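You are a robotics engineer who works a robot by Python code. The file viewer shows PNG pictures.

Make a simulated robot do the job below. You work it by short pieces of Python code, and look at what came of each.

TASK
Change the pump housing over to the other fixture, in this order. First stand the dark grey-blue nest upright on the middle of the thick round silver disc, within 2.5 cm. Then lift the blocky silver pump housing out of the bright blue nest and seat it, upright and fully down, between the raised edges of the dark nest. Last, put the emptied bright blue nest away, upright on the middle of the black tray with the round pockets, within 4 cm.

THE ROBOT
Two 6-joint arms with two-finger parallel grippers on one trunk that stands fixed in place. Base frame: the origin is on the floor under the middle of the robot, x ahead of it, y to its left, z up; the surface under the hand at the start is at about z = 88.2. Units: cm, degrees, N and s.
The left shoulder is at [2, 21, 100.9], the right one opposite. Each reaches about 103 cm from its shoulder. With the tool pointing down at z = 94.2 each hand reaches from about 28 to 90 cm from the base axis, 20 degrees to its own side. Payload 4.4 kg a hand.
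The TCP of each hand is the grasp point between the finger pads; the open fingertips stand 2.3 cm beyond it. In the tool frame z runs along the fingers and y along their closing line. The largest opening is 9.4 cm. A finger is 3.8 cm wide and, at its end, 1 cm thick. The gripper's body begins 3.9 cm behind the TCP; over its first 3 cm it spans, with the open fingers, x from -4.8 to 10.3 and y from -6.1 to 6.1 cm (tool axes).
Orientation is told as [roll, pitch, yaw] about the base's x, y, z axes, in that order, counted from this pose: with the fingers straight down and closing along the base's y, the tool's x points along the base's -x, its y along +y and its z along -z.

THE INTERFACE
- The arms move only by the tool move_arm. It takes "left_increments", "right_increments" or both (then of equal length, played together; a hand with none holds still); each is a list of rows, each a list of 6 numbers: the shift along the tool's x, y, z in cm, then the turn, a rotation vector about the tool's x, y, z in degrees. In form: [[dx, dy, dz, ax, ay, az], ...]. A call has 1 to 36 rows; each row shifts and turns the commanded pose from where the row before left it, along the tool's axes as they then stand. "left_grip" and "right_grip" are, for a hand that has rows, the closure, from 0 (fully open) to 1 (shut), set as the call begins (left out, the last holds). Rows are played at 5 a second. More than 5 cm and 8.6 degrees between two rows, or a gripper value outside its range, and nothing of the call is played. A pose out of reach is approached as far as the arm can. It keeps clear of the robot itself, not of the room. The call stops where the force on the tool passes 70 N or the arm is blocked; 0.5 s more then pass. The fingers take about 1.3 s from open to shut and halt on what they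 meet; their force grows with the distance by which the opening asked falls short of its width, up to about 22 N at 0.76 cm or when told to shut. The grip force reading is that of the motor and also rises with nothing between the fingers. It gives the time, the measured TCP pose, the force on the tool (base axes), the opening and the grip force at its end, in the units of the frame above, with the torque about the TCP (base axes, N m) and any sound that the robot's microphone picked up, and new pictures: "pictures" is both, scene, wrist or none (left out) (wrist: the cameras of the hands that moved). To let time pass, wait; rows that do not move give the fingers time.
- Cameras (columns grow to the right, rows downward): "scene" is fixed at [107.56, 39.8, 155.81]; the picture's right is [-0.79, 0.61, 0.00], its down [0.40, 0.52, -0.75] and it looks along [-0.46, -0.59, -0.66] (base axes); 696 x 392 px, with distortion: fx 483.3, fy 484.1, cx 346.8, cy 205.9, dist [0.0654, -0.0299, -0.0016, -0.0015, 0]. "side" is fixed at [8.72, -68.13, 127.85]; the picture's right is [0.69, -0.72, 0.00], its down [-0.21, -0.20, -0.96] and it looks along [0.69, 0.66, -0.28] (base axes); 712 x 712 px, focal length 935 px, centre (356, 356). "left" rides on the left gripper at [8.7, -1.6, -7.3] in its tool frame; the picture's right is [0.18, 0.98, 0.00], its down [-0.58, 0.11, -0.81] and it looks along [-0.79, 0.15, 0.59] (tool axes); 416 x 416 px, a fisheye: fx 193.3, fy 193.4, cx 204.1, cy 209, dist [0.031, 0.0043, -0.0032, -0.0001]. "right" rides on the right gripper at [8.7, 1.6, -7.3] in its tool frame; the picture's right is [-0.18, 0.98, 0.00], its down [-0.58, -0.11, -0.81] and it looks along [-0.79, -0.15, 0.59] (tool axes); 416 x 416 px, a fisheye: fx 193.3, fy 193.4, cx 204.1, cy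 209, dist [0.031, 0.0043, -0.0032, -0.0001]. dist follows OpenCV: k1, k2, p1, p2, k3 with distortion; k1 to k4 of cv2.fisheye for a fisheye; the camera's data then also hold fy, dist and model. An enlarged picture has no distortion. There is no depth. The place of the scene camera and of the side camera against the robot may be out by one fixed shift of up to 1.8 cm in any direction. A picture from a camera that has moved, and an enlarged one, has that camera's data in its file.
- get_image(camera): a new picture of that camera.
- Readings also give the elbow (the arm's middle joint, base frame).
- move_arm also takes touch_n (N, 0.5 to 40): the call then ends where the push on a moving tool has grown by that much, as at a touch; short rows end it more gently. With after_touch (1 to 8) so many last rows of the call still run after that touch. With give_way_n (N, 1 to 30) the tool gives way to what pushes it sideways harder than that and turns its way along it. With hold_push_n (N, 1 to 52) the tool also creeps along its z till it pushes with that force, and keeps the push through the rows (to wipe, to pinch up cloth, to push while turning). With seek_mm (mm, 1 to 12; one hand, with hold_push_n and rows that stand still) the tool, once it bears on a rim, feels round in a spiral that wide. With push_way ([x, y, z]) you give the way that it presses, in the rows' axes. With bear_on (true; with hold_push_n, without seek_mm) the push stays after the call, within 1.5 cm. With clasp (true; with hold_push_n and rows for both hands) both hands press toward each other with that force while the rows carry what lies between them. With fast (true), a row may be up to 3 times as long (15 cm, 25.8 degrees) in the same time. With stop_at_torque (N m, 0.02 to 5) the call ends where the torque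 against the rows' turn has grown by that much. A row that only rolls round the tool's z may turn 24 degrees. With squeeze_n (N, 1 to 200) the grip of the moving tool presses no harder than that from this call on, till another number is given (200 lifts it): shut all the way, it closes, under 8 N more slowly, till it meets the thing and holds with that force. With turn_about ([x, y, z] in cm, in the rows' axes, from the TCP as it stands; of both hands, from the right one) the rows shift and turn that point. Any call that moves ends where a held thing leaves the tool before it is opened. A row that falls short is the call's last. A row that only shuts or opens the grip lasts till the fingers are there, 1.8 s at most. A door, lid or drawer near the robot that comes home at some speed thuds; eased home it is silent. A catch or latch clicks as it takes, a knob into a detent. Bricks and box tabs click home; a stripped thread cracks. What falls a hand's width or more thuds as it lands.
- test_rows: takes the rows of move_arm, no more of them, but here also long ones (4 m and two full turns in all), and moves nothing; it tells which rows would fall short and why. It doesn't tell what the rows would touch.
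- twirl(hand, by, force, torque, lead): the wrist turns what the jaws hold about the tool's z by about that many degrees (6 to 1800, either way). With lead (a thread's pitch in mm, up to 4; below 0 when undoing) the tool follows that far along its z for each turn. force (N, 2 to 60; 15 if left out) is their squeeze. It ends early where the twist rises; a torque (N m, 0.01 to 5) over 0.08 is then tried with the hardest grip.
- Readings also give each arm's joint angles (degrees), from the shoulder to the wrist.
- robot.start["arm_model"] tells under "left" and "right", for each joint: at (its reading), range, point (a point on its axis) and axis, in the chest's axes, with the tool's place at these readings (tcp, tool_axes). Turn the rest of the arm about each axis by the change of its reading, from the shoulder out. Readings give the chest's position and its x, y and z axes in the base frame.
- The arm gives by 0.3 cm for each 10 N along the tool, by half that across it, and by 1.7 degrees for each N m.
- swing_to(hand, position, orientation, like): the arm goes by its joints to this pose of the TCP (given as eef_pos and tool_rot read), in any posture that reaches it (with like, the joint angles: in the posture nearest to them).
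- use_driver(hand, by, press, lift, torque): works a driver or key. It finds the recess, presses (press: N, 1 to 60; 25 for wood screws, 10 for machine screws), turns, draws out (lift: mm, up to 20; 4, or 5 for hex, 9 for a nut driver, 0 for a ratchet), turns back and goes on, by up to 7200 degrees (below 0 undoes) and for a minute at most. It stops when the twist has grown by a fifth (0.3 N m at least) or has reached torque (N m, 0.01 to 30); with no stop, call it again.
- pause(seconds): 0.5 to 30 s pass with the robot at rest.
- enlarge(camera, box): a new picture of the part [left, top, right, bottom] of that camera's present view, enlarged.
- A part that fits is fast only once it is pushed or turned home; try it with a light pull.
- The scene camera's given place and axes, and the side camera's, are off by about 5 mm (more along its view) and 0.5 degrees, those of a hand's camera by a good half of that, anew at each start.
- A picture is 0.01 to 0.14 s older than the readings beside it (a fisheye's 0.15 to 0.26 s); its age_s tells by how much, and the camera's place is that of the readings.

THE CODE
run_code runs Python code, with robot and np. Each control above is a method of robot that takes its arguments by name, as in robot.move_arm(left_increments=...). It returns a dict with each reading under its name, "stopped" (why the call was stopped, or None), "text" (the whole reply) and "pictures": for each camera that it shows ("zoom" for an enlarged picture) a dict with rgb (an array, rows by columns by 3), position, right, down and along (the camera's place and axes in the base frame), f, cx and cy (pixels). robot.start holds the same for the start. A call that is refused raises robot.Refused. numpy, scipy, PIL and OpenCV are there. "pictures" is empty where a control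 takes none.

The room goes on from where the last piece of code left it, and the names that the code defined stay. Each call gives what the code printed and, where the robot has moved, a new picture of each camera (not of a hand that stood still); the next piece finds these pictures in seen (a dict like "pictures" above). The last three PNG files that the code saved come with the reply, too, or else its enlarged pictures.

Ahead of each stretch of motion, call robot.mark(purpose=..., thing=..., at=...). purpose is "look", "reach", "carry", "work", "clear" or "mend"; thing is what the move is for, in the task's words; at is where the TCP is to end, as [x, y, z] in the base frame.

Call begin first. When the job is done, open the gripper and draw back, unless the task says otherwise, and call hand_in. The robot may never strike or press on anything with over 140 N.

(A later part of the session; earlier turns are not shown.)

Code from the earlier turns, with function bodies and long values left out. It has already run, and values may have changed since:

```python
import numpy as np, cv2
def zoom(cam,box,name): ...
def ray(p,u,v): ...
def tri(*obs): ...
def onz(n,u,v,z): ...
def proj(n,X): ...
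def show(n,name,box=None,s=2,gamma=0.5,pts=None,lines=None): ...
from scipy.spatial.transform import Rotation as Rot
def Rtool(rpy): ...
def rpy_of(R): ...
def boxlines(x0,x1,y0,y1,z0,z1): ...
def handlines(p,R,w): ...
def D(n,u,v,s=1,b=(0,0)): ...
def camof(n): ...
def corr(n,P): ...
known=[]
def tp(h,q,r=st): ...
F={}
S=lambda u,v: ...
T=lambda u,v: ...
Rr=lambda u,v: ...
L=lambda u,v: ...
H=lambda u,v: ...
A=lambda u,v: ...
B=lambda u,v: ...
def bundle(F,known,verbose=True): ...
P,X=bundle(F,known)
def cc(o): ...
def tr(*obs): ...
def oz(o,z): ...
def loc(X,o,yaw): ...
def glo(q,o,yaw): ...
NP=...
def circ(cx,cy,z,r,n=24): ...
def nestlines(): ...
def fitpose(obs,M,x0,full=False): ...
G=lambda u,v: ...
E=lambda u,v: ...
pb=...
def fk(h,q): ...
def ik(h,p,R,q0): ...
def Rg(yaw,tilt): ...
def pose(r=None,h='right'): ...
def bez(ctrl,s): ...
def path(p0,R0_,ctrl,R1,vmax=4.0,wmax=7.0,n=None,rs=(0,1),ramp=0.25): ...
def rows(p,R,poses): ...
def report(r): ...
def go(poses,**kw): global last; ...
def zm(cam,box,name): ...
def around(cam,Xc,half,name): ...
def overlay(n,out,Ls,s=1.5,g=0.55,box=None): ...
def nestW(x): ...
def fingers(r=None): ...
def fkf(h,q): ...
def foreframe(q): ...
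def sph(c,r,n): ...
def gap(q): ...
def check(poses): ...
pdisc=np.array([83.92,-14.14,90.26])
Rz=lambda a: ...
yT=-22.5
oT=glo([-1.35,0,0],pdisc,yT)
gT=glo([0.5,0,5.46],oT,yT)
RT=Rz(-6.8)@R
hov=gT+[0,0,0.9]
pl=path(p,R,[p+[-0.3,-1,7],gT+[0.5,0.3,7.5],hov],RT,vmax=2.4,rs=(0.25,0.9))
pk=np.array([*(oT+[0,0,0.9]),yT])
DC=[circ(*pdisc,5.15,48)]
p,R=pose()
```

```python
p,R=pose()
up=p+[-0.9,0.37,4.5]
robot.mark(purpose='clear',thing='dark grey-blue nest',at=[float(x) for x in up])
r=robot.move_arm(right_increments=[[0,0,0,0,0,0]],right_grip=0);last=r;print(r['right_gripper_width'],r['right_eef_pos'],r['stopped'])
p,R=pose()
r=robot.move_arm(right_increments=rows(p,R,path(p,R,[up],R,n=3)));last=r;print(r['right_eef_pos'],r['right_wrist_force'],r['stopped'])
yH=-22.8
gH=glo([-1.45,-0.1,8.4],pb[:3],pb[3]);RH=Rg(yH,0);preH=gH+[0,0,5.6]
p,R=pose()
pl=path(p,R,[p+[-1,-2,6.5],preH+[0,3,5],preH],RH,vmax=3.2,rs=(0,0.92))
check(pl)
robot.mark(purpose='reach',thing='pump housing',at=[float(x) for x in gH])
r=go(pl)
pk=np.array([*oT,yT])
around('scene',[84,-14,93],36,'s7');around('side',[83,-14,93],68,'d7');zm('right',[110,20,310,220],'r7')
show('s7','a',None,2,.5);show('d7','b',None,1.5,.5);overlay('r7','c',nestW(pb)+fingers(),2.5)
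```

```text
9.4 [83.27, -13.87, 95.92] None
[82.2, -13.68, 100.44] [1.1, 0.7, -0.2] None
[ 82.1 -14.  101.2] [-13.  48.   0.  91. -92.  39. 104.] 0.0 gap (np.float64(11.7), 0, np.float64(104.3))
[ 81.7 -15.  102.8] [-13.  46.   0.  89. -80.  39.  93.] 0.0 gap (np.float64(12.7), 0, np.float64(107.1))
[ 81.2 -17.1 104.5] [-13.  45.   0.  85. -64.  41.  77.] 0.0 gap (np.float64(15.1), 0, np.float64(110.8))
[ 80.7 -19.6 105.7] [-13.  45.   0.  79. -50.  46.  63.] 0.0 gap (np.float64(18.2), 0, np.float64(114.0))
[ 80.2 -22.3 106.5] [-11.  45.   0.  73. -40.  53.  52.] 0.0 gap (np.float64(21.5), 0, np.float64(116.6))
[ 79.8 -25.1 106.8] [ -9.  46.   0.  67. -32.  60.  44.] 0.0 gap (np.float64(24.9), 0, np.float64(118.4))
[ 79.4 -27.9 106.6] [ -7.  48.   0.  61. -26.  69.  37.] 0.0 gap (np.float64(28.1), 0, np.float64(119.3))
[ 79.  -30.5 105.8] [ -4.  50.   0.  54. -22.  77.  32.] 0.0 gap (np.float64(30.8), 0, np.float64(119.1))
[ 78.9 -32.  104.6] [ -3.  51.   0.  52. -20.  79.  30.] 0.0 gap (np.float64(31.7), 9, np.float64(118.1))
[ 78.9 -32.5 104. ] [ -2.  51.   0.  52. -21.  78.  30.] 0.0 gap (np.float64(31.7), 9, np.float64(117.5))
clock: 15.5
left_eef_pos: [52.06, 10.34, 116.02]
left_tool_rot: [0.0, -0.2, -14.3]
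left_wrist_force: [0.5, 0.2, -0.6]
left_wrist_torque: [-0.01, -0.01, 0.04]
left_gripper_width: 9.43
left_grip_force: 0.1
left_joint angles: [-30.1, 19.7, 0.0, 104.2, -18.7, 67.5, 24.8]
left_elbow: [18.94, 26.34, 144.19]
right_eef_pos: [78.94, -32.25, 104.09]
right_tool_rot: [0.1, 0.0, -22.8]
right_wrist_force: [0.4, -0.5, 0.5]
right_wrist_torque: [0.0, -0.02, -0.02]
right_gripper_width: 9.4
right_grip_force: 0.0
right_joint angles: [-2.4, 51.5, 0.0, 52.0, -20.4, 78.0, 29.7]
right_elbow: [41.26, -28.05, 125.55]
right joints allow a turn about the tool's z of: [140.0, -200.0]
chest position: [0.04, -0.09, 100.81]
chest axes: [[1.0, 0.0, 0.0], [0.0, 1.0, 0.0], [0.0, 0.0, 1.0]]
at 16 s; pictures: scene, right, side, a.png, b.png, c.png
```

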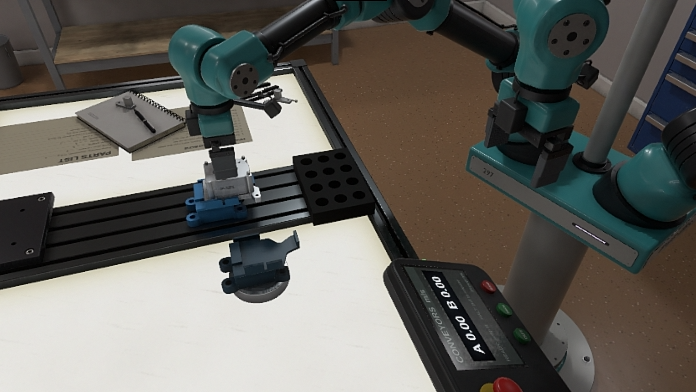

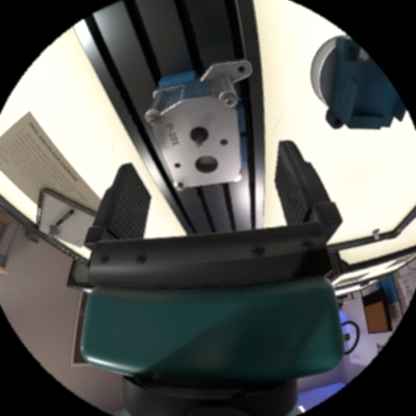

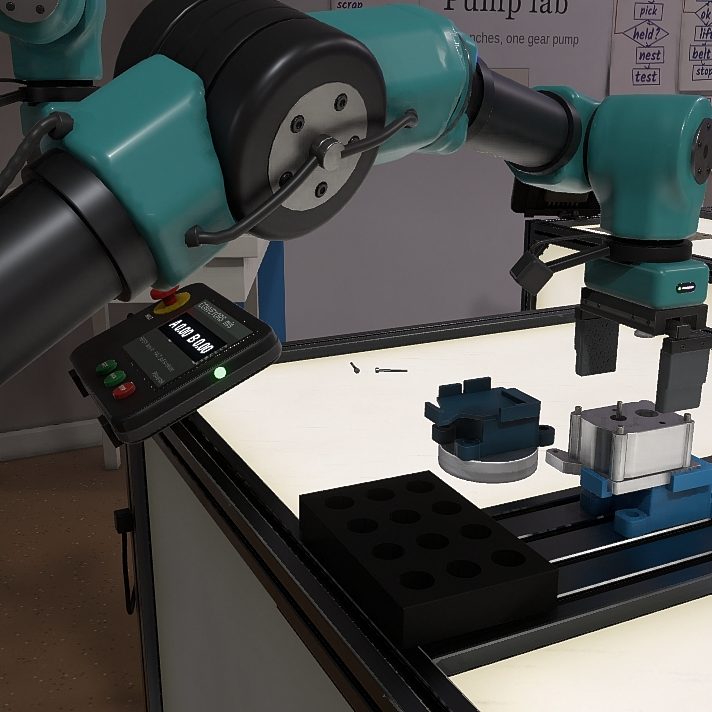

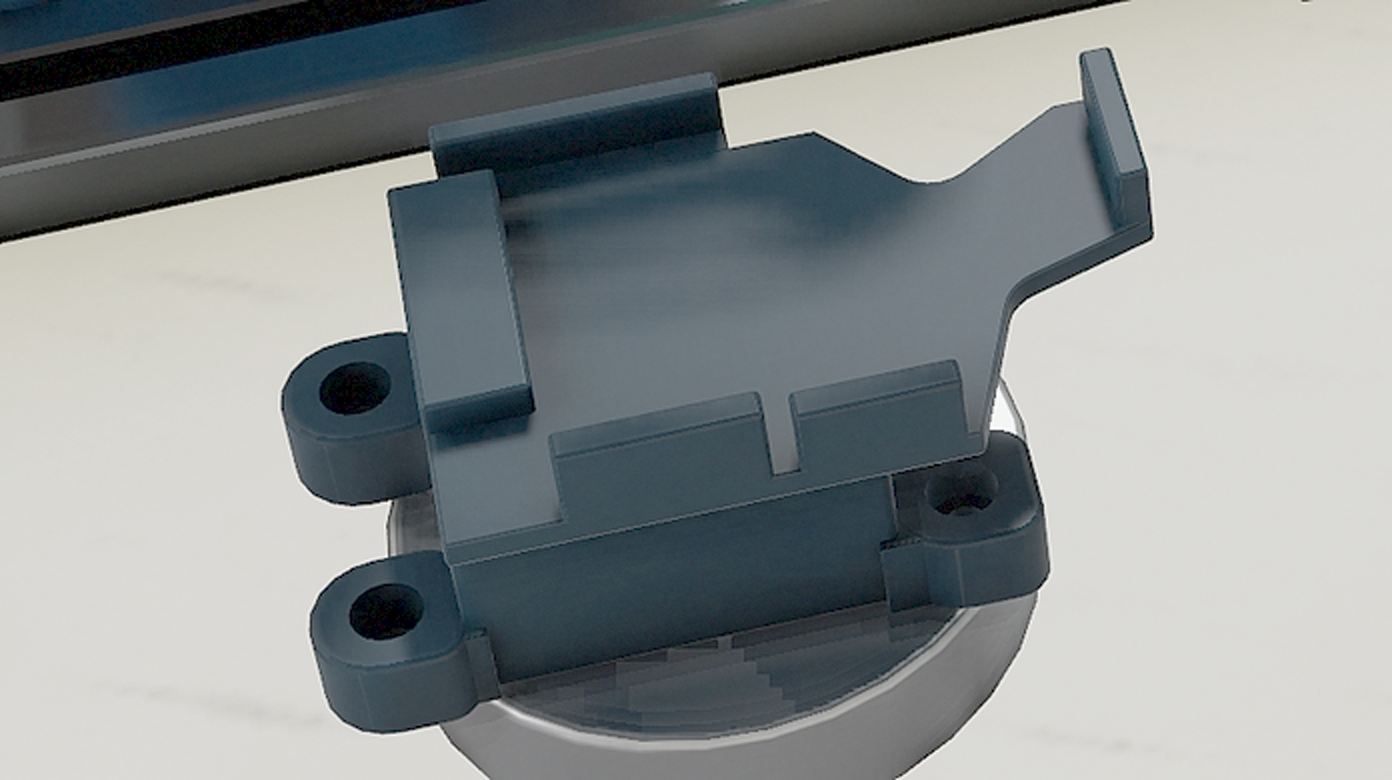

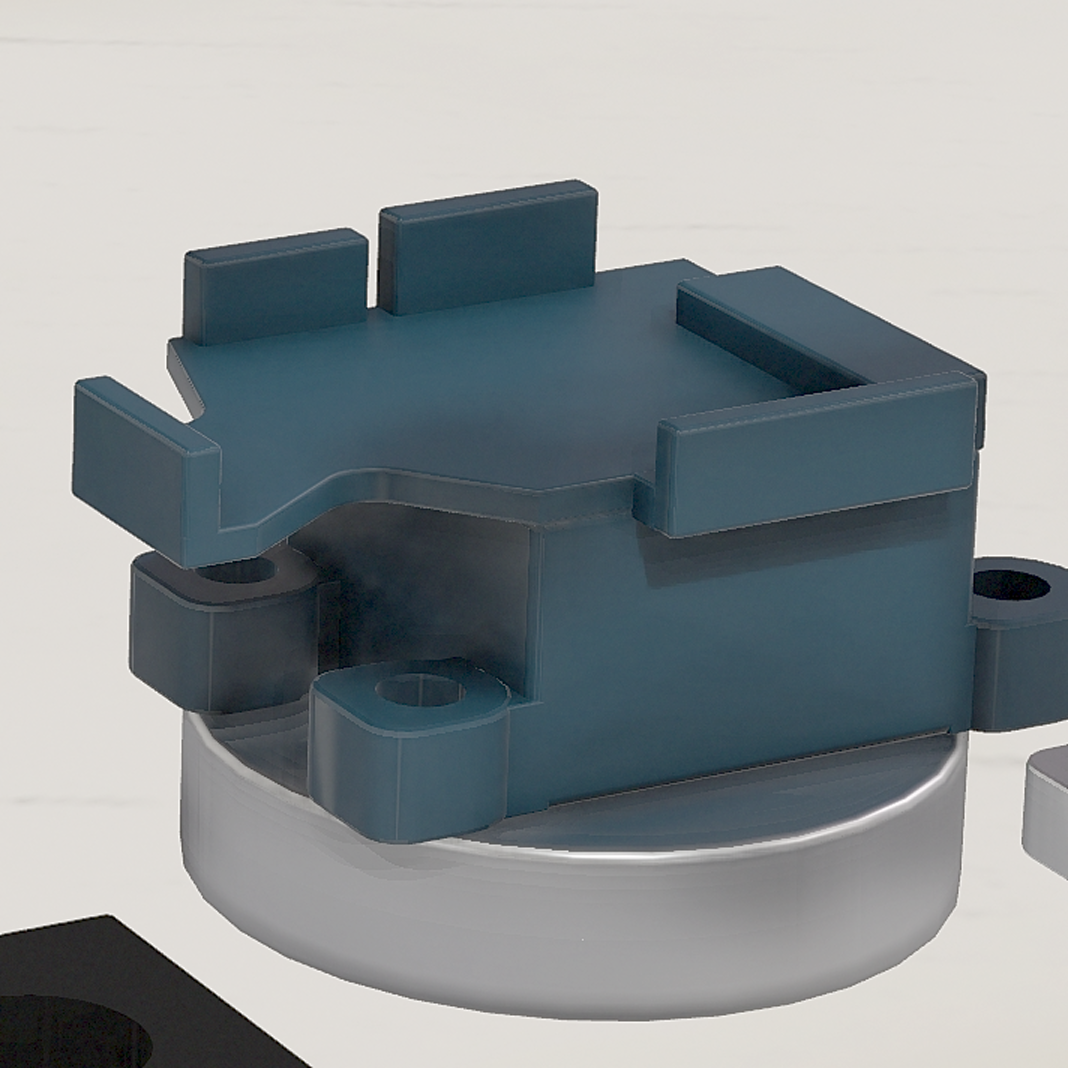

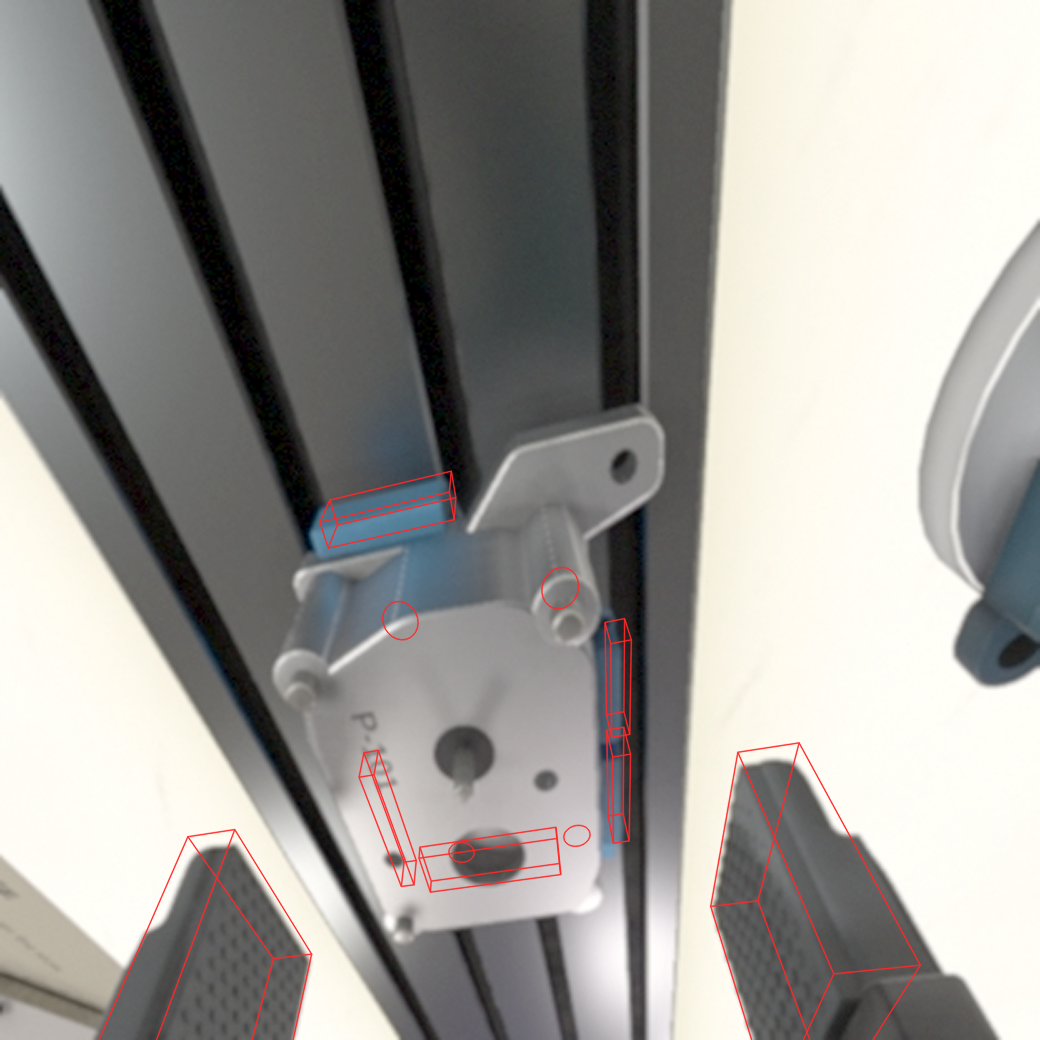

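```python
s7=lambda u,v:D('s7',u,v,2);d7=lambda u,v:D('d7',u,v,1.5)
obsD=[('h1',s7(355,388)),('h2',s7(386,611)),('h4',s7(961,492)),('h3',d7(420,690)),('h1',d7(1010,585)),('tail_a',s7(1108,47)),('tail_b',s7(1144,168)),('tail_a',d7(186,452)),('tail_b',d7(76,381)),
('lipm_n',s7(715,71)),('lipm_f',s7(428,127)),('lipm_n',d7(678,429)),('lipm_f',d7(977,378)),('lipp_f',s7(551,458)),('lipp_n',s7(961,381)),('lipp_f',d7(579,179)),('lipp_n',d7(185,252)),('corner',s7(814,132)),('corner',d7(541,491)),('corner2',s7(446,546)),('corner2',d7(686,259)),('blk',s7(530,383)),('blk',d7(678,283)),('blk2',s7(425,405)),('blk2',d7(779,266)),('blk3',s7(388,190))]
pD=fitpose(obsD,NP,[*oT,yT]);fitpose(obsD,NP,[*oT,yT],True)
print('disc in nest frame',loc(pdisc,pD,pD[3]))
around('scene',[79,-32,100],42,'s8');around('side',[79,-32,101],80,'d8');zm('right',[130,40,270,200],'r8')
overlay('s8','a',fingers(),2);overlay('d8','b',fingers());show('r8','c',None,2.5,.6,pts=proj(corr('r8',P),np.array([X[k] for k in('pinA','pinB','pinC','shaft','bighole','smallhole','earhole')]))-.5)
```

```text
fit [ 82.75 -13.63  90.62 -22.36] [0.03 0.04 0.04 0.   0.01 0.01 0.02 0.04 0.05 0.03 0.04 0.03 0.01 0.02
 0.04 0.01 0.02 0.02 0.01 0.03 0.02 0.05 0.03 0.04 0.01 0.03]
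fit [ 8.275e+01 -1.362e+01  9.062e+01 -2.236e+01  1.500e-01  5.000e-02] [0.02 0.04 0.04 0.01 0.   0.01 0.01 0.04 0.05 0.03 0.04 0.03 0.02 0.02
 0.03 0.02 0.02 0.02 0.02 0.03 0.02 0.05 0.03 0.04 0.01 0.03]
disc in nest frame [ 1.270e+00 -3.000e-02  9.026e+01]
at 16 s; pictures: a.png, b.png, c.png
```

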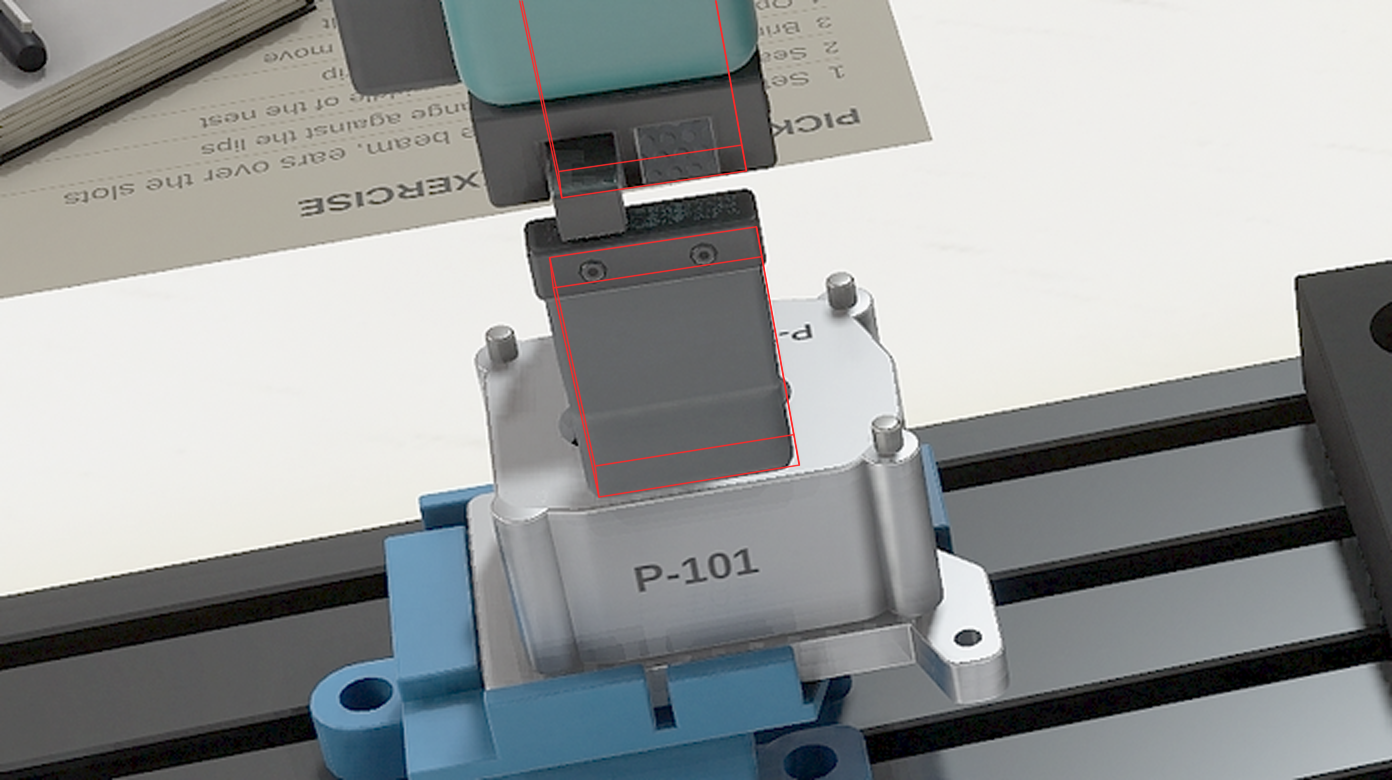

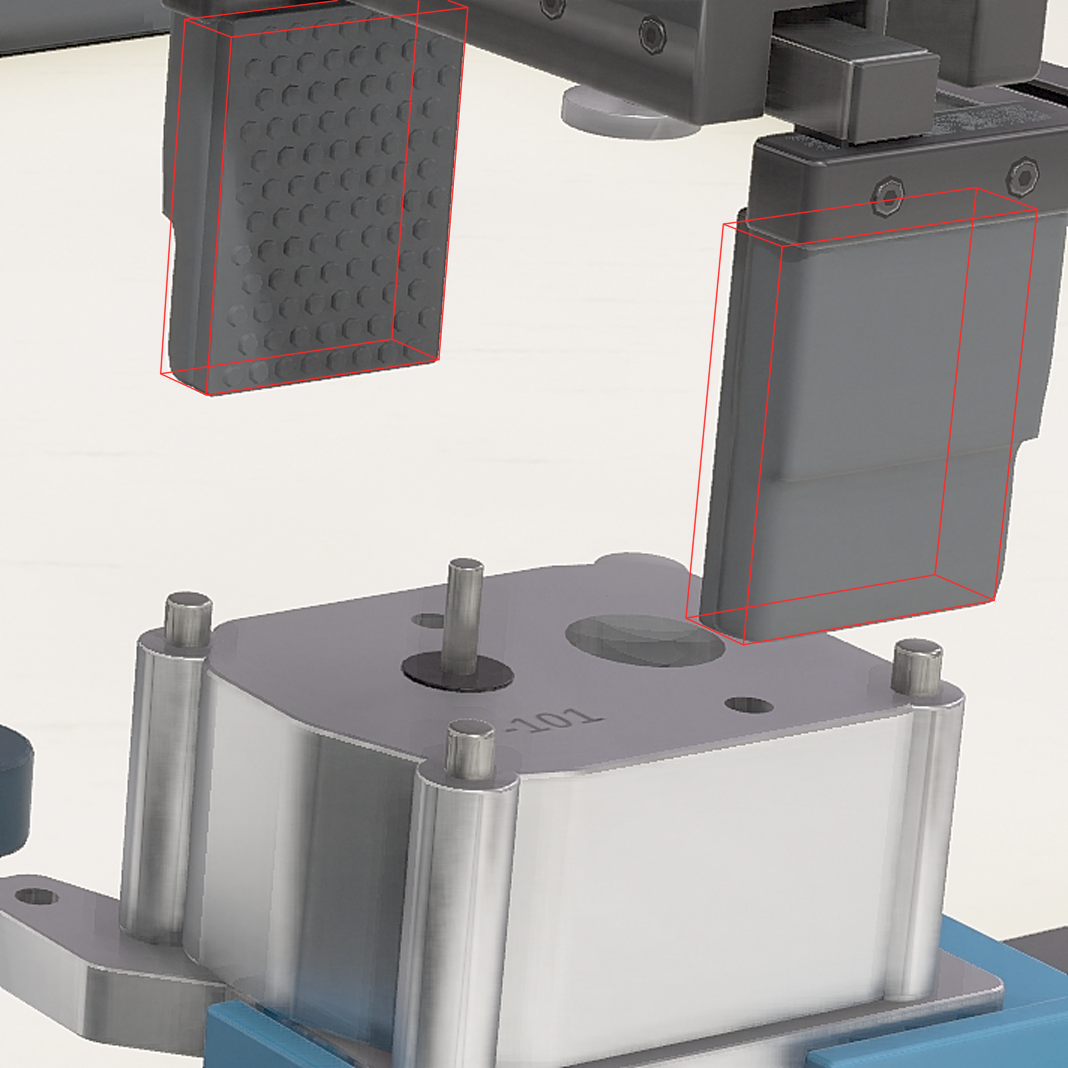

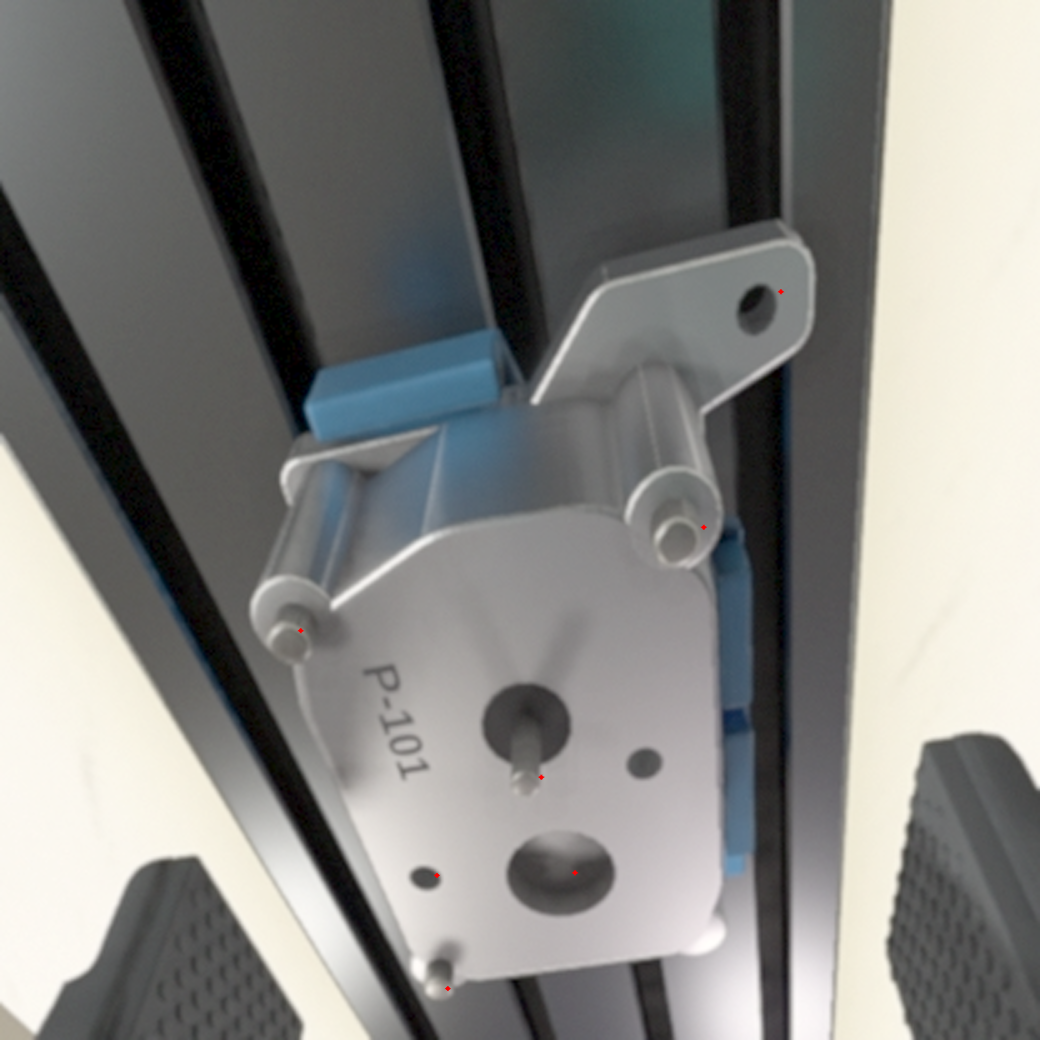

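```python
r8=lambda u,v:D('r8',u,v,2.5)
for k,uv in dict(pinA=(439,986),pinB=(289,641),pinC=(676,541),shaft=(525,782),bighole=(561,873),smallhole=(426,878),earhole=(757,309)).items(): F[k].append(r8(*uv))
F['hole2']=[r8(644,763),H(645,305),D('d8',430,621,1.5)]
for k,o in obsD: F.setdefault('D_'+k,[]).append(o)
for k in [k for k in F if len(F[k])<2]: del F[k]
pp,RR=pose()
for q,uv in [((1.9,4.7,2.3),(210,396)),((-1.9,4.7,2.3),(438,361)),((1.9,-4.7,2.3),(697,620)),((-1.9,-5.7,2.3),(1000,601))]: known.append((pp+RR@np.array(q),D('d8',*uv,1.5)))
for q,uv in [((-1.9,5.7,2.3),(594,499)),((1.9,5.7,2.3),(795,467))]: known.append((pp+RR@np.array(q),D('s8',*uv,2)))
p1=np.array([93.87,-4.14,99.6]);R1=Rtool([0.1,-47.9,-20.8])
for q,uv in [((-1.9,-4.7,2.3),(562,147)),((1.9,-4.7,2.3),(709,204)),((1.9,5.7,2.3),(773,613))]: known.append((p1+R1@np.array(q),D('s1',*uv,2)))
for q,uv in [((1.9,4.7,2.3),(321,384)),((1.9,-5.7,2.3),(665,548)),((-1.9,-5.7,2.3),(808,354))]: known.append((p1+R1@np.array(q),D('d1',*uv,1.5)))
r1=lambda u,v:D('r1',u,v,2.5)
F['dk_tail_a'].append(r1(220,350));F['dk_tail_b'].append(r1(424,302))
F['dk_h4']=[r1(566,147),B(214,484)]
P,X=bundle(F,known)
obsB=[('h1',H(130,660)),('h2',H(146,872)),('h4',H(784,760)),('h3',E(389,807)),('tail_a',E(140,520)),('tail_a',H(958,292)),('tail_b',H(988,412)),('tail_b',G(256,517)),('lipm_n',E(745,482)),('lipm_f',H(210,370)),('corner2',H(195,779)),('blk2',H(179,640)),('blk3',H(160,431)),('lipp_f',H(306,673)),('lipp_n',H(761,610))]
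pb=fitpose(obsB,NP,pb);pD=fitpose(obsD,NP,pD)
HP={k:loc(X[k],pb,pb[3])-[0,0,pb[2]] for k in('pinA','pinB','pinC','shaft','bighole','smallhole','hole2','earhole')};print(HP)
zt=X['bighole'][2]
print('top',[loc(oz(o,zt),pb,pb[3]).tolist() for o in (G(590,298),G(900,243),H(440,390),H(830,331),H(400,133),H(740,82),r8(716,620),r8(724,900),r8(305,720),r8(412,945))])
```

```text
shift [-0.42  0.15 -0.42]
scene [-0.16 -0.54  0.15  0.17  0.13 -0.66]
side [ 0.11  0.68 -0.22  0.03  0.14  0.14]
right [-0.09 -0.02 -0.12  0.46 -0.09 -0.11]
left [-0.06 -0.31  0.02 -0.04 -0.08  0.38]
t1 [ 62.16 -36.05  93.16] [0.01, 0.02, 0.14, 0.08]
t2 [ 50.48 -31.39  93.12] [0.01, 0.02, 0.06, 0.04]
t3 [ 57.73 -13.31  93.09] [0.02, 0.02, 0.05, 0.09]
t4 [ 69.4  -18.07  93.1 ] [0.02, 0.04, 0.12, 0.06]
p1 [ 60.88 -32.54  93.17] [0.01, 0.01, 0.08, 0.04]
p2 [ 53.81 -29.7   93.17] [0.01, 0.02, 0.06, 0.04]
p3 [ 59.03 -16.86  93.15] [0.0, 0.02, 0.05, 0.03]
p4 [ 66.08 -19.7   93.16] [0.01, 0.01, 0.02, 0.04]
pinA [ 81.15 -36.26 100.03] [0.0, 0.0, 0.04, 0.04]
pinB [ 74.68 -33.58 100.  ] [0.01, 0.03, 0.04, 0.26, 0.09]
pinC [ 76.39 -28.66 100.02] [0.02, 0.02, 0.16]
shaft [ 77.69 -31.81 100.92] [0.01, 0.01, 0.03, 0.07]
bighole [ 80.48 -32.96  99.45] [0.01, 0.01, 0.01, 0.07, 0.07]
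smallhole [ 79.2  -35.01  99.47] [0.02, 0.02, 0.01, 0.08, 0.06]
earhole [ 76.19 -26.87  95.44] [0.01, 0.04, 0.01, 0.19]
dk_hole1 [101.33  -9.48  89.71] [0.01, 0.01]
dk_tail_a [89.3  -5.32 93.6 ] [0.04, 0.01, 0.05, 0.29]
dk_tail_b [90.32 -2.59 93.59] [0.09, 0.02, 0.04, 0.2]
dk_lipm_n [94.63 -8.82 93.44] [0.0, 0.0]
dk_lipm_f [ 98.88 -10.4   93.45] [0.0, 0.0]
dk_lipp_f [100.74  -2.56  93.93] [0.0, 0.0]
dk_lipp_n [95.02 -0.4  93.71] [0.0, 0.0]
dk_corner [93.62 -7.5  92.53] [0.0, 0.0]
dk_corner2 [102.45  -3.15  92.51] [0.01, 0.01]
dk_blk [100.04  -4.77  93.13] [0.05, 0.05]
dk_blk2 [101.6   -5.32  93.11] [0.02, 0.02]
hole2 [ 79.26 -30.61  99.44] [0.13, 0.02, 0.05]
D_h1 [ 87.93 -18.24  92.09] [0.01, 0.01]
D_tail_a [ 76.01 -13.76  96.  ] [0.02, 0.02]
D_tail_b [ 77.09 -11.1   96.02] [0.03, 0.03]
D_lipm_n [ 81.24 -17.42  95.83] [0.02, 0.02]
D_lipm_f [ 85.49 -19.1   95.84] [0.01, 0.01]
D_lipp_f [ 87.57 -11.32  96.32] [0.01, 0.01]
D_lipp_n [81.86 -9.01 96.12] [0.01, 0.01]
D_corner [ 80.3  -16.06  94.91] [0.0, 0.0]
D_corner2 [ 89.21 -11.99  94.91] [0.01, 0.01]
D_blk [ 86.8  -13.54  95.52] [0.01, 0.01]
D_blk2 [ 88.29 -14.14  95.53] [0.0, 0.0]
dk_h4 [94.68 -1.66 89.6 ] [0.11, 0.03]
[0.06, 0.05, 0.1, 0.02, 0.04, 0.01, 0.04, 0.07, 0.07, 0.1, 0.03, 0.06, 0.09, 0.03, 0.15, 0.1, 0.1, 0.08, 0.02, 0.04, 0.02, 0.16, 0.21, 0.16]
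fit [ 80.27 -32.98  90.07 -22.74] [0.01 0.03 0.   0.03 0.01 0.01 0.06 0.06 0.01 0.04 0.   0.02 0.03 0.06
 0.02]
fit [ 82.78 -13.64  90.69 -22.42] [0.02 0.04 0.05 0.01 0.01 0.02 0.01 0.04 0.05 0.03 0.04 0.04 0.01 0.02
 0.03 0.02 0.02 0.02 0.02 0.03 0.01 0.05 0.03 0.05 0.02 0.03]
{'pinA': array([ 2.09      , -2.69      ,  9.95599987]), 'pinB': array([-4.92      , -2.72      ,  9.92599987]), 'pinC': array([-5.24      ,  2.48      ,  9.94599987]), 'shaft': array([-2.83      ,  0.08      , 10.84599987]), 'bighole': array([0.18      , 0.1       , 9.37599987]), 'smallhole': array([-0.2       , -2.29      ,  9.39599987]), 'hole2': array([-1.84      ,  1.79      ,  9.36599987]), 'earhole': array([-6.12      ,  4.05      ,  5.36599987])}
top [[-3.85, -3.28, 99.45], [1.29, -3.33, 99.45], [1.04, 2.97, 99.45], [-4.2, 3.07, 99.45], [1.15, -3.13, 99.45], [-3.64, -3.09, 99.45], [-3.81, 2.84, 99.45], [1.3, 2.84, 99.45], [-3.41, -3.25, 99.45], [1.42, -3.11, 99.45]]
at 16 s; pictures: none, as the robot has not moved
```

```python
yH=-23.0
gH=glo([-1.45,-0.15,8.35],pb[:3],pb[3]);RH=Rg(yH,0)
p,R=pose()
robot.mark(purpose='reach',thing='pump housing',at=[float(x) for x in gH])
r=robot.move_arm(right_increments=rows(p,R,path(p,R,[gH+[0,0,3],gH],RH,n=6)),right_grip=0.1);last=r
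print(gH,r['right_eef_pos'],r['right_tool_rot'],r['right_wrist_force'],r['right_gripper_width'],r['stopped'])
if r['stopped'] is None and np.linalg.norm(np.array(r['right_eef_pos'])-gH)<0.35:
    r=robot.move_arm(right_increments=[[0]*6],right_grip=1);last=r;print(r['text'])
around('scene',[79,-32,96],36,'s9');around('side',[79,-32,96],80,'d9');zm('right',[110,70,300,260],'r9')
HW=lambda x:glo(np.array(list(HP.values())),x[:3],x[3])
show('s9','a',None,2,.6,pts=proj(corr('s9',P),HW(pb))-.5,lines=[proj(corr('s9',P),l)-.5 for l in nestW(pb)])
show('d9','b',None,1.5,.6,pts=proj(corr('d9',P),HW(pb))-.5)
show('r9','c',None,2.5,.6,pts=proj(corr('r9',P),HW(pb))-.5)
```

```text
[ 78.87333269 -32.55307086  98.42400013] [78.97, -32.5, 98.52] [0.1, -0.1, -22.8] [-0.2, -0.3, 0.8] 8.53 None
clock: 18.3
left_eef_pos: [52.06, 10.33, 116.02]
left_tool_rot: [0.0, -0.2, -14.3]
left_wrist_force: [-0.2, 0.3, 0.9]
left_mean force: [0.0, -0.01, -0.15]
left_wrist_torque: [-0.01, 0.0, -0.01]
left_gripper_width: 9.43
left_grip_force: 0.0
left_joint angles: [-30.1, 19.7, 0.0, 104.2, -18.7, 67.5, 24.8]
left_elbow: [18.94, 26.34, 144.19]
right_eef_pos: [78.97, -32.49, 98.49]
right_tool_rot: [0.0, 0.0, -22.8]
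right_wrist_force: [0.8, 0.2, 0.5]
right_mean force: [-0.04, 0.05, 0.0]
right_wrist_torque: [-0.06, -0.03, 0.06]
right_gripper_width: 6.2
right_grip_force: 22.7
right_joint angles: [-0.7, 53.0, 0.0, 57.2, -21.2, 71.3, 30.6]
right_elbow: [41.66, -29.02, 124.44]
right joints allow a turn about the tool's z of: [140.0, -200.0]
chest position: [0.04, -0.09, 100.81]
chest axes: [[1.0, 0.0, 0.0], [0.0, 1.0, 0.0], [0.0, 0.0, 1.0]]
at 18 s; pictures: scene, right, side, a.png, b.png, c.png
```

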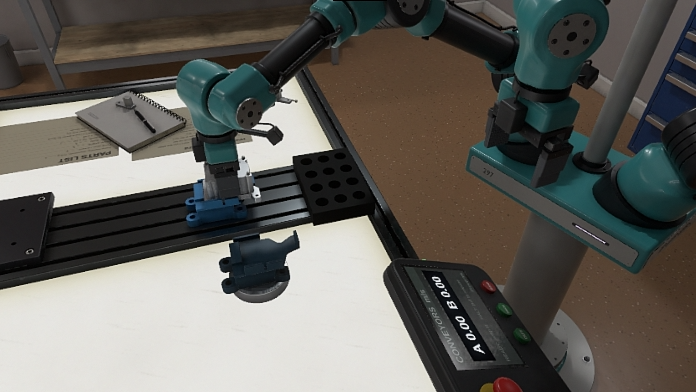

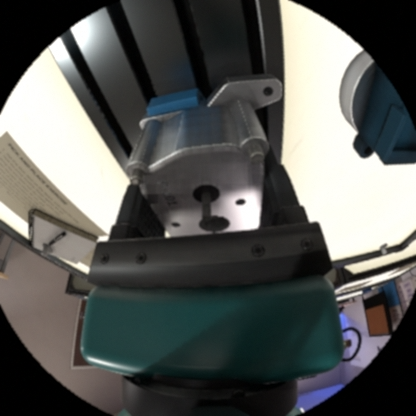

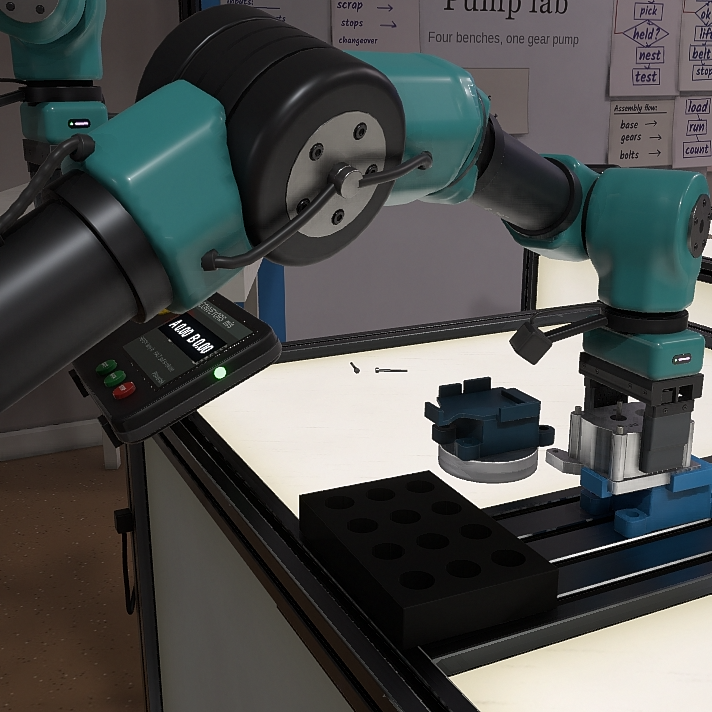

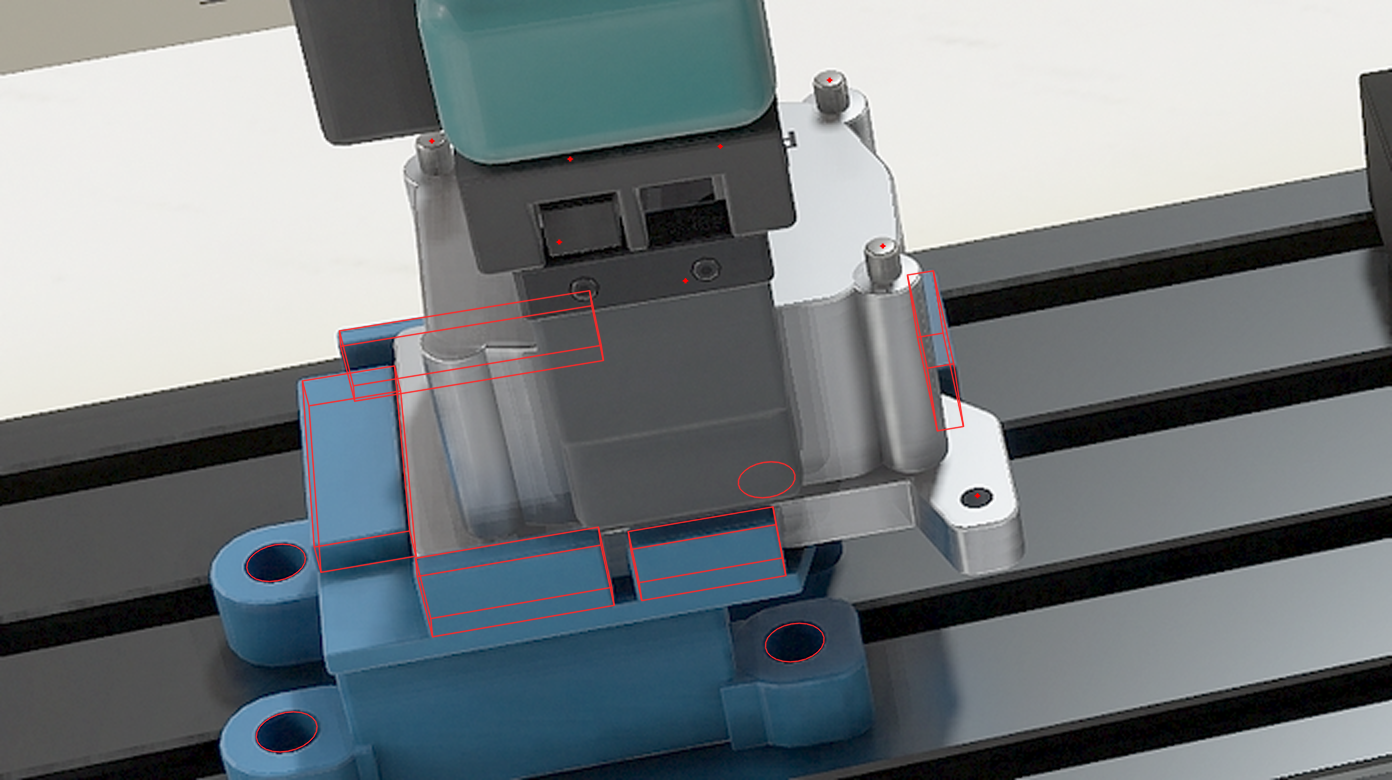

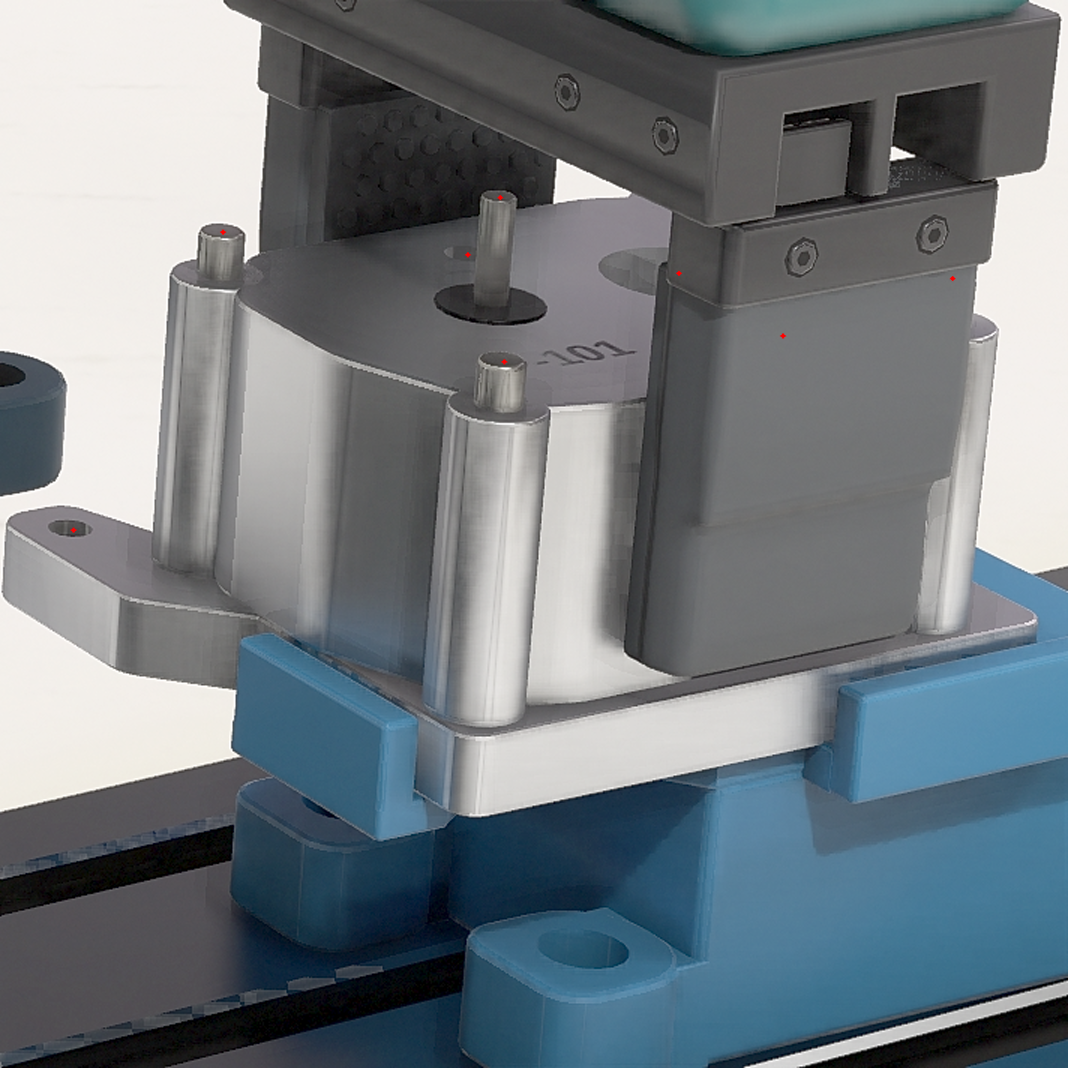

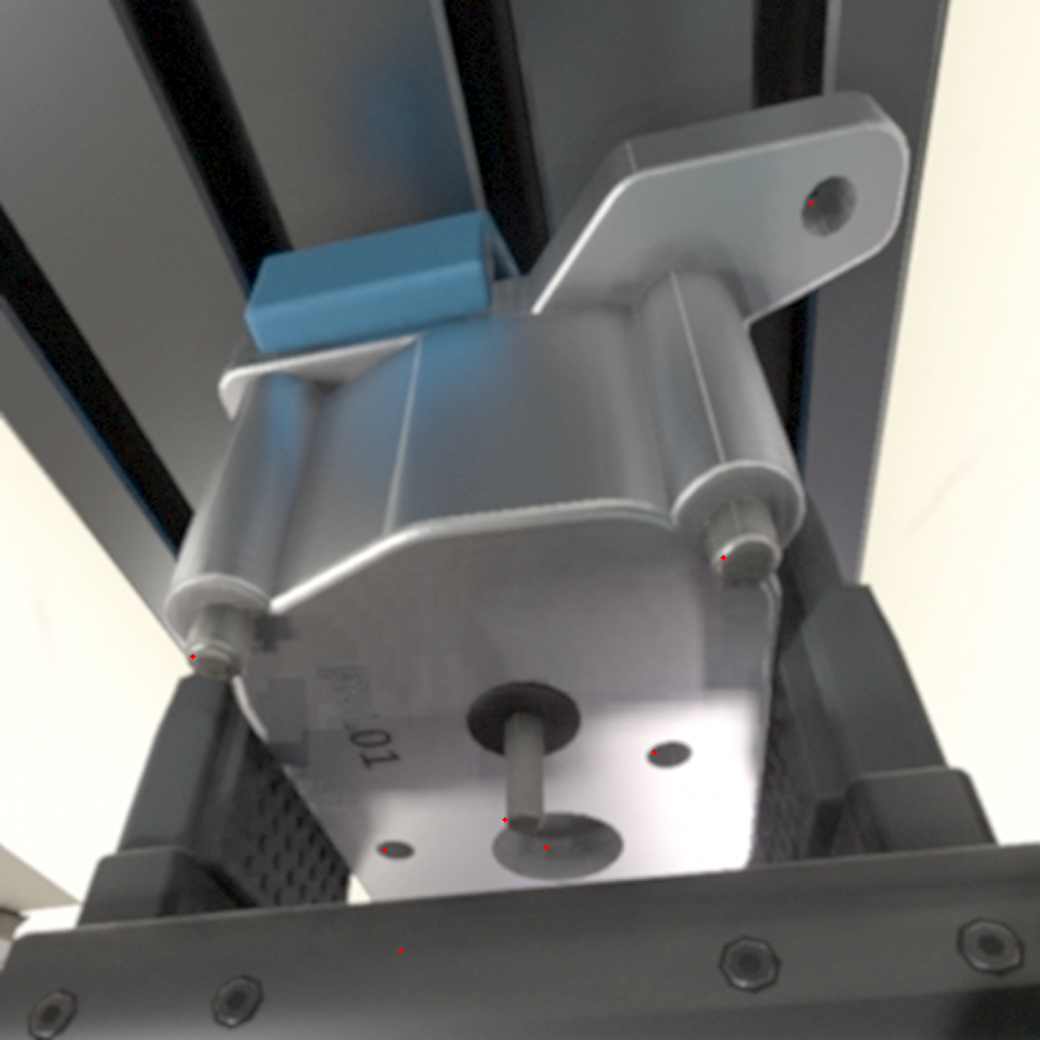

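```python
def polypath(p0,R0_,pts,R1,vmax=3.0,acc=0.7,rs=(0,1),v0=0.0):
    pts=np.array(pts);L=np.r_[0,np.cumsum(np.linalg.norm(np.diff(pts,axis=0),axis=1))];tot=L[-1]
    s=np.linspace(0,tot,2000);v=np.minimum(vmax,np.sqrt(2*acc*np.minimum(s,tot-s)+0.05));t=np.r_[0,np.cumsum(np.diff(s)/v[1:])]
    n=int(np.ceil(t[-1]));rv=Rot.from_matrix(R0_.T@R1).as_rotvec();out=[]
    for i in range(1,n+1):
        si=np.interp(i/n*t[-1],t,s);g=np.clip((si/tot-rs[0])/(rs[1]-rs[0]),0,1)
        out.append((np.array([np.interp(si,L,pts[:,k]) for k in range(3)]),R0_@Rot.from_rotvec(rv*g).as_matrix()))
    return out
def arc(a,b,up0,top,dn1):
    z=np.array([0,0,1.]);a1=a+up0*z;b1=b+dn1*z
    c=[a1,np.r_[a[:2],top],np.r_[b[:2],top],b1]
    return [a]+[bez(c,s) for s in np.linspace(0,1,100)]+[b]
gH0,RH0=pose()
lH=loc(gH0,pb,pb[3])-[0,0,pb[2]];print('tcp in blue',lH)
seat=glo(lH,pD[:3],pD[3]);RS=Rz(pD[3]-pb[3])@RH0;print(seat)
hov=seat+[0,0,2.1]
pl=polypath(gH0,RH0,arc(gH0,hov,2.6,gH0[2]+6.3,0.4),RS,vmax=2.6,acc=0.5,rs=(0.2,0.8))
check(pl)
robot.mark(purpose='carry',thing='pump housing',at=[float(x) for x in seat])
r=go(pl+[pl[-1]])
around('scene',[82,-13,97],38,'s10');around('side',[82,-13,97],72,'d10');zm('right',[110,70,300,260],'r10')
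ph=np.array([*pD[:2],pD[2]+2.1,pD[3]])
for n,o,s in(('s10','a',2),('d10','b',1.5),('r10','c',2.5)): show(n,o,None,s,.6,pts=proj(corr(n,P),HW(ph))-.5)
```

```text
tcp in blue [-1.39       -0.05        8.41599987]
[ 81.47655561 -13.15850732  99.10666208]
[ 79.  -32.5  99. ] [ -1.  53.   0.  57. -21.  72.  31.] 0.0 gap (np.float64(29.1), 9, np.float64(112.5))
[ 79.  -32.5  99.9] [ -1.  52.   0.  56. -21.  73.  30.] 0.0 gap (np.float64(29.6), 9, np.float64(113.4))
[ 79.  -32.5 101.3] [ -2.  52.   0.  55. -21.  75.  30.] 0.0 gap (np.float64(30.3), 9, np.float64(114.8))
[ 79.1 -31.2 102.6] [ -3.  52.   0.  54. -21.  76.  31.] 0.0 gap (np.float64(29.9), 9, np.float64(116.1))
[ 79.4 -28.9 103.3] [ -5.  53.   0.  53. -21.  77.  32.] 0.0 gap (np.float64(28.5), 0, np.float64(116.8))
[ 79.8 -26.5 103.7] [ -6.  53.   0.  52. -20.  78.  34.] 0.0 gap (np.float64(26.9), 0, np.float64(117.2))
[ 80.1 -24.  103.9] [ -8.  54.   0.  51. -20.  79.  35.] 0.0 gap (np.float64(25.3), 0, np.float64(117.4))
[ 80.4 -21.4 103.9] [-10.  56.   0.  49. -20.  79.  37.] 0.0 gap (np.float64(23.6), 0, np.float64(117.4))
[ 80.7 -18.9 103.8] [-11.  57.   0.  48. -20.  80.  38.] 0.0 gap (np.float64(22.0), 0, np.float64(117.3))
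[ 81.  -16.6 103.5] [-13.  59.   0.  46. -20.  80.  40.] 0.0 gap (np.float64(20.5), 0, np.float64(117.0))
[ 81.3 -14.8 103. ] [-14.  60.   0.  45. -20.  80.  41.] 0.0 gap (np.float64(19.2), 0, np.float64(116.5))
[ 81.4 -13.6 102.4] [-14.  61.   0.  45. -20.  80.  41.] 0.0 gap (np.float64(18.1), 0, np.float64(115.9))
[ 81.5 -13.2 101.6] [-15.  61.   0.  45. -20.  80.  42.] 0.0 gap (np.float64(17.3), 0, np.float64(115.1))
[ 81.5 -13.2 101.2] [-14.  61.   0.  46. -20.  79.  42.] 0.0 gap (np.float64(17.0), 0, np.float64(114.7))
clock: 21.0
left_eef_pos: [52.04, 10.33, 116.02]
left_tool_rot: [0.0, -0.2, -14.3]
left_wrist_force: [-0.4, 0.4, -0.4]
left_wrist_torque: [0.02, 0.0, -0.03]
left_gripper_width: 9.43
left_grip_force: 0.1
left_joint angles: [-30.1, 19.7, 0.0, 104.2, -18.7, 67.5, 24.8]
left_elbow: [18.94, 26.34, 144.19]
right_eef_pos: [80.93, -17.17, 103.4]
right_tool_rot: [0.0, -0.3, -22.8]
right_wrist_force: [-0.1, -0.6, 0.2]
right_wrist_torque: [0.03, -0.01, -0.03]
right_gripper_width: 0.0
right_grip_force: 11.1
right_joint angles: [-12.4, 58.0, 0.0, 47.6, -20.1, 79.4, 39.8]
right_elbow: [42.8, -19.56, 124.08]
right joints allow a turn about the tool's z of: [130.0, -210.0]
chest position: [0.03, -0.1, 100.81]
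chest axes: [[1.0, 0.0002, 0.0001], [-0.0002, 1.0, 0.0001], [-0.0001, -0.0001, 1.0]]
stopped in row 12 (right hand): the held thing left the tool; the commanded pose is now the measured one
at 21 s; pictures: scene, right, side, a.png, b.png, c.png
```

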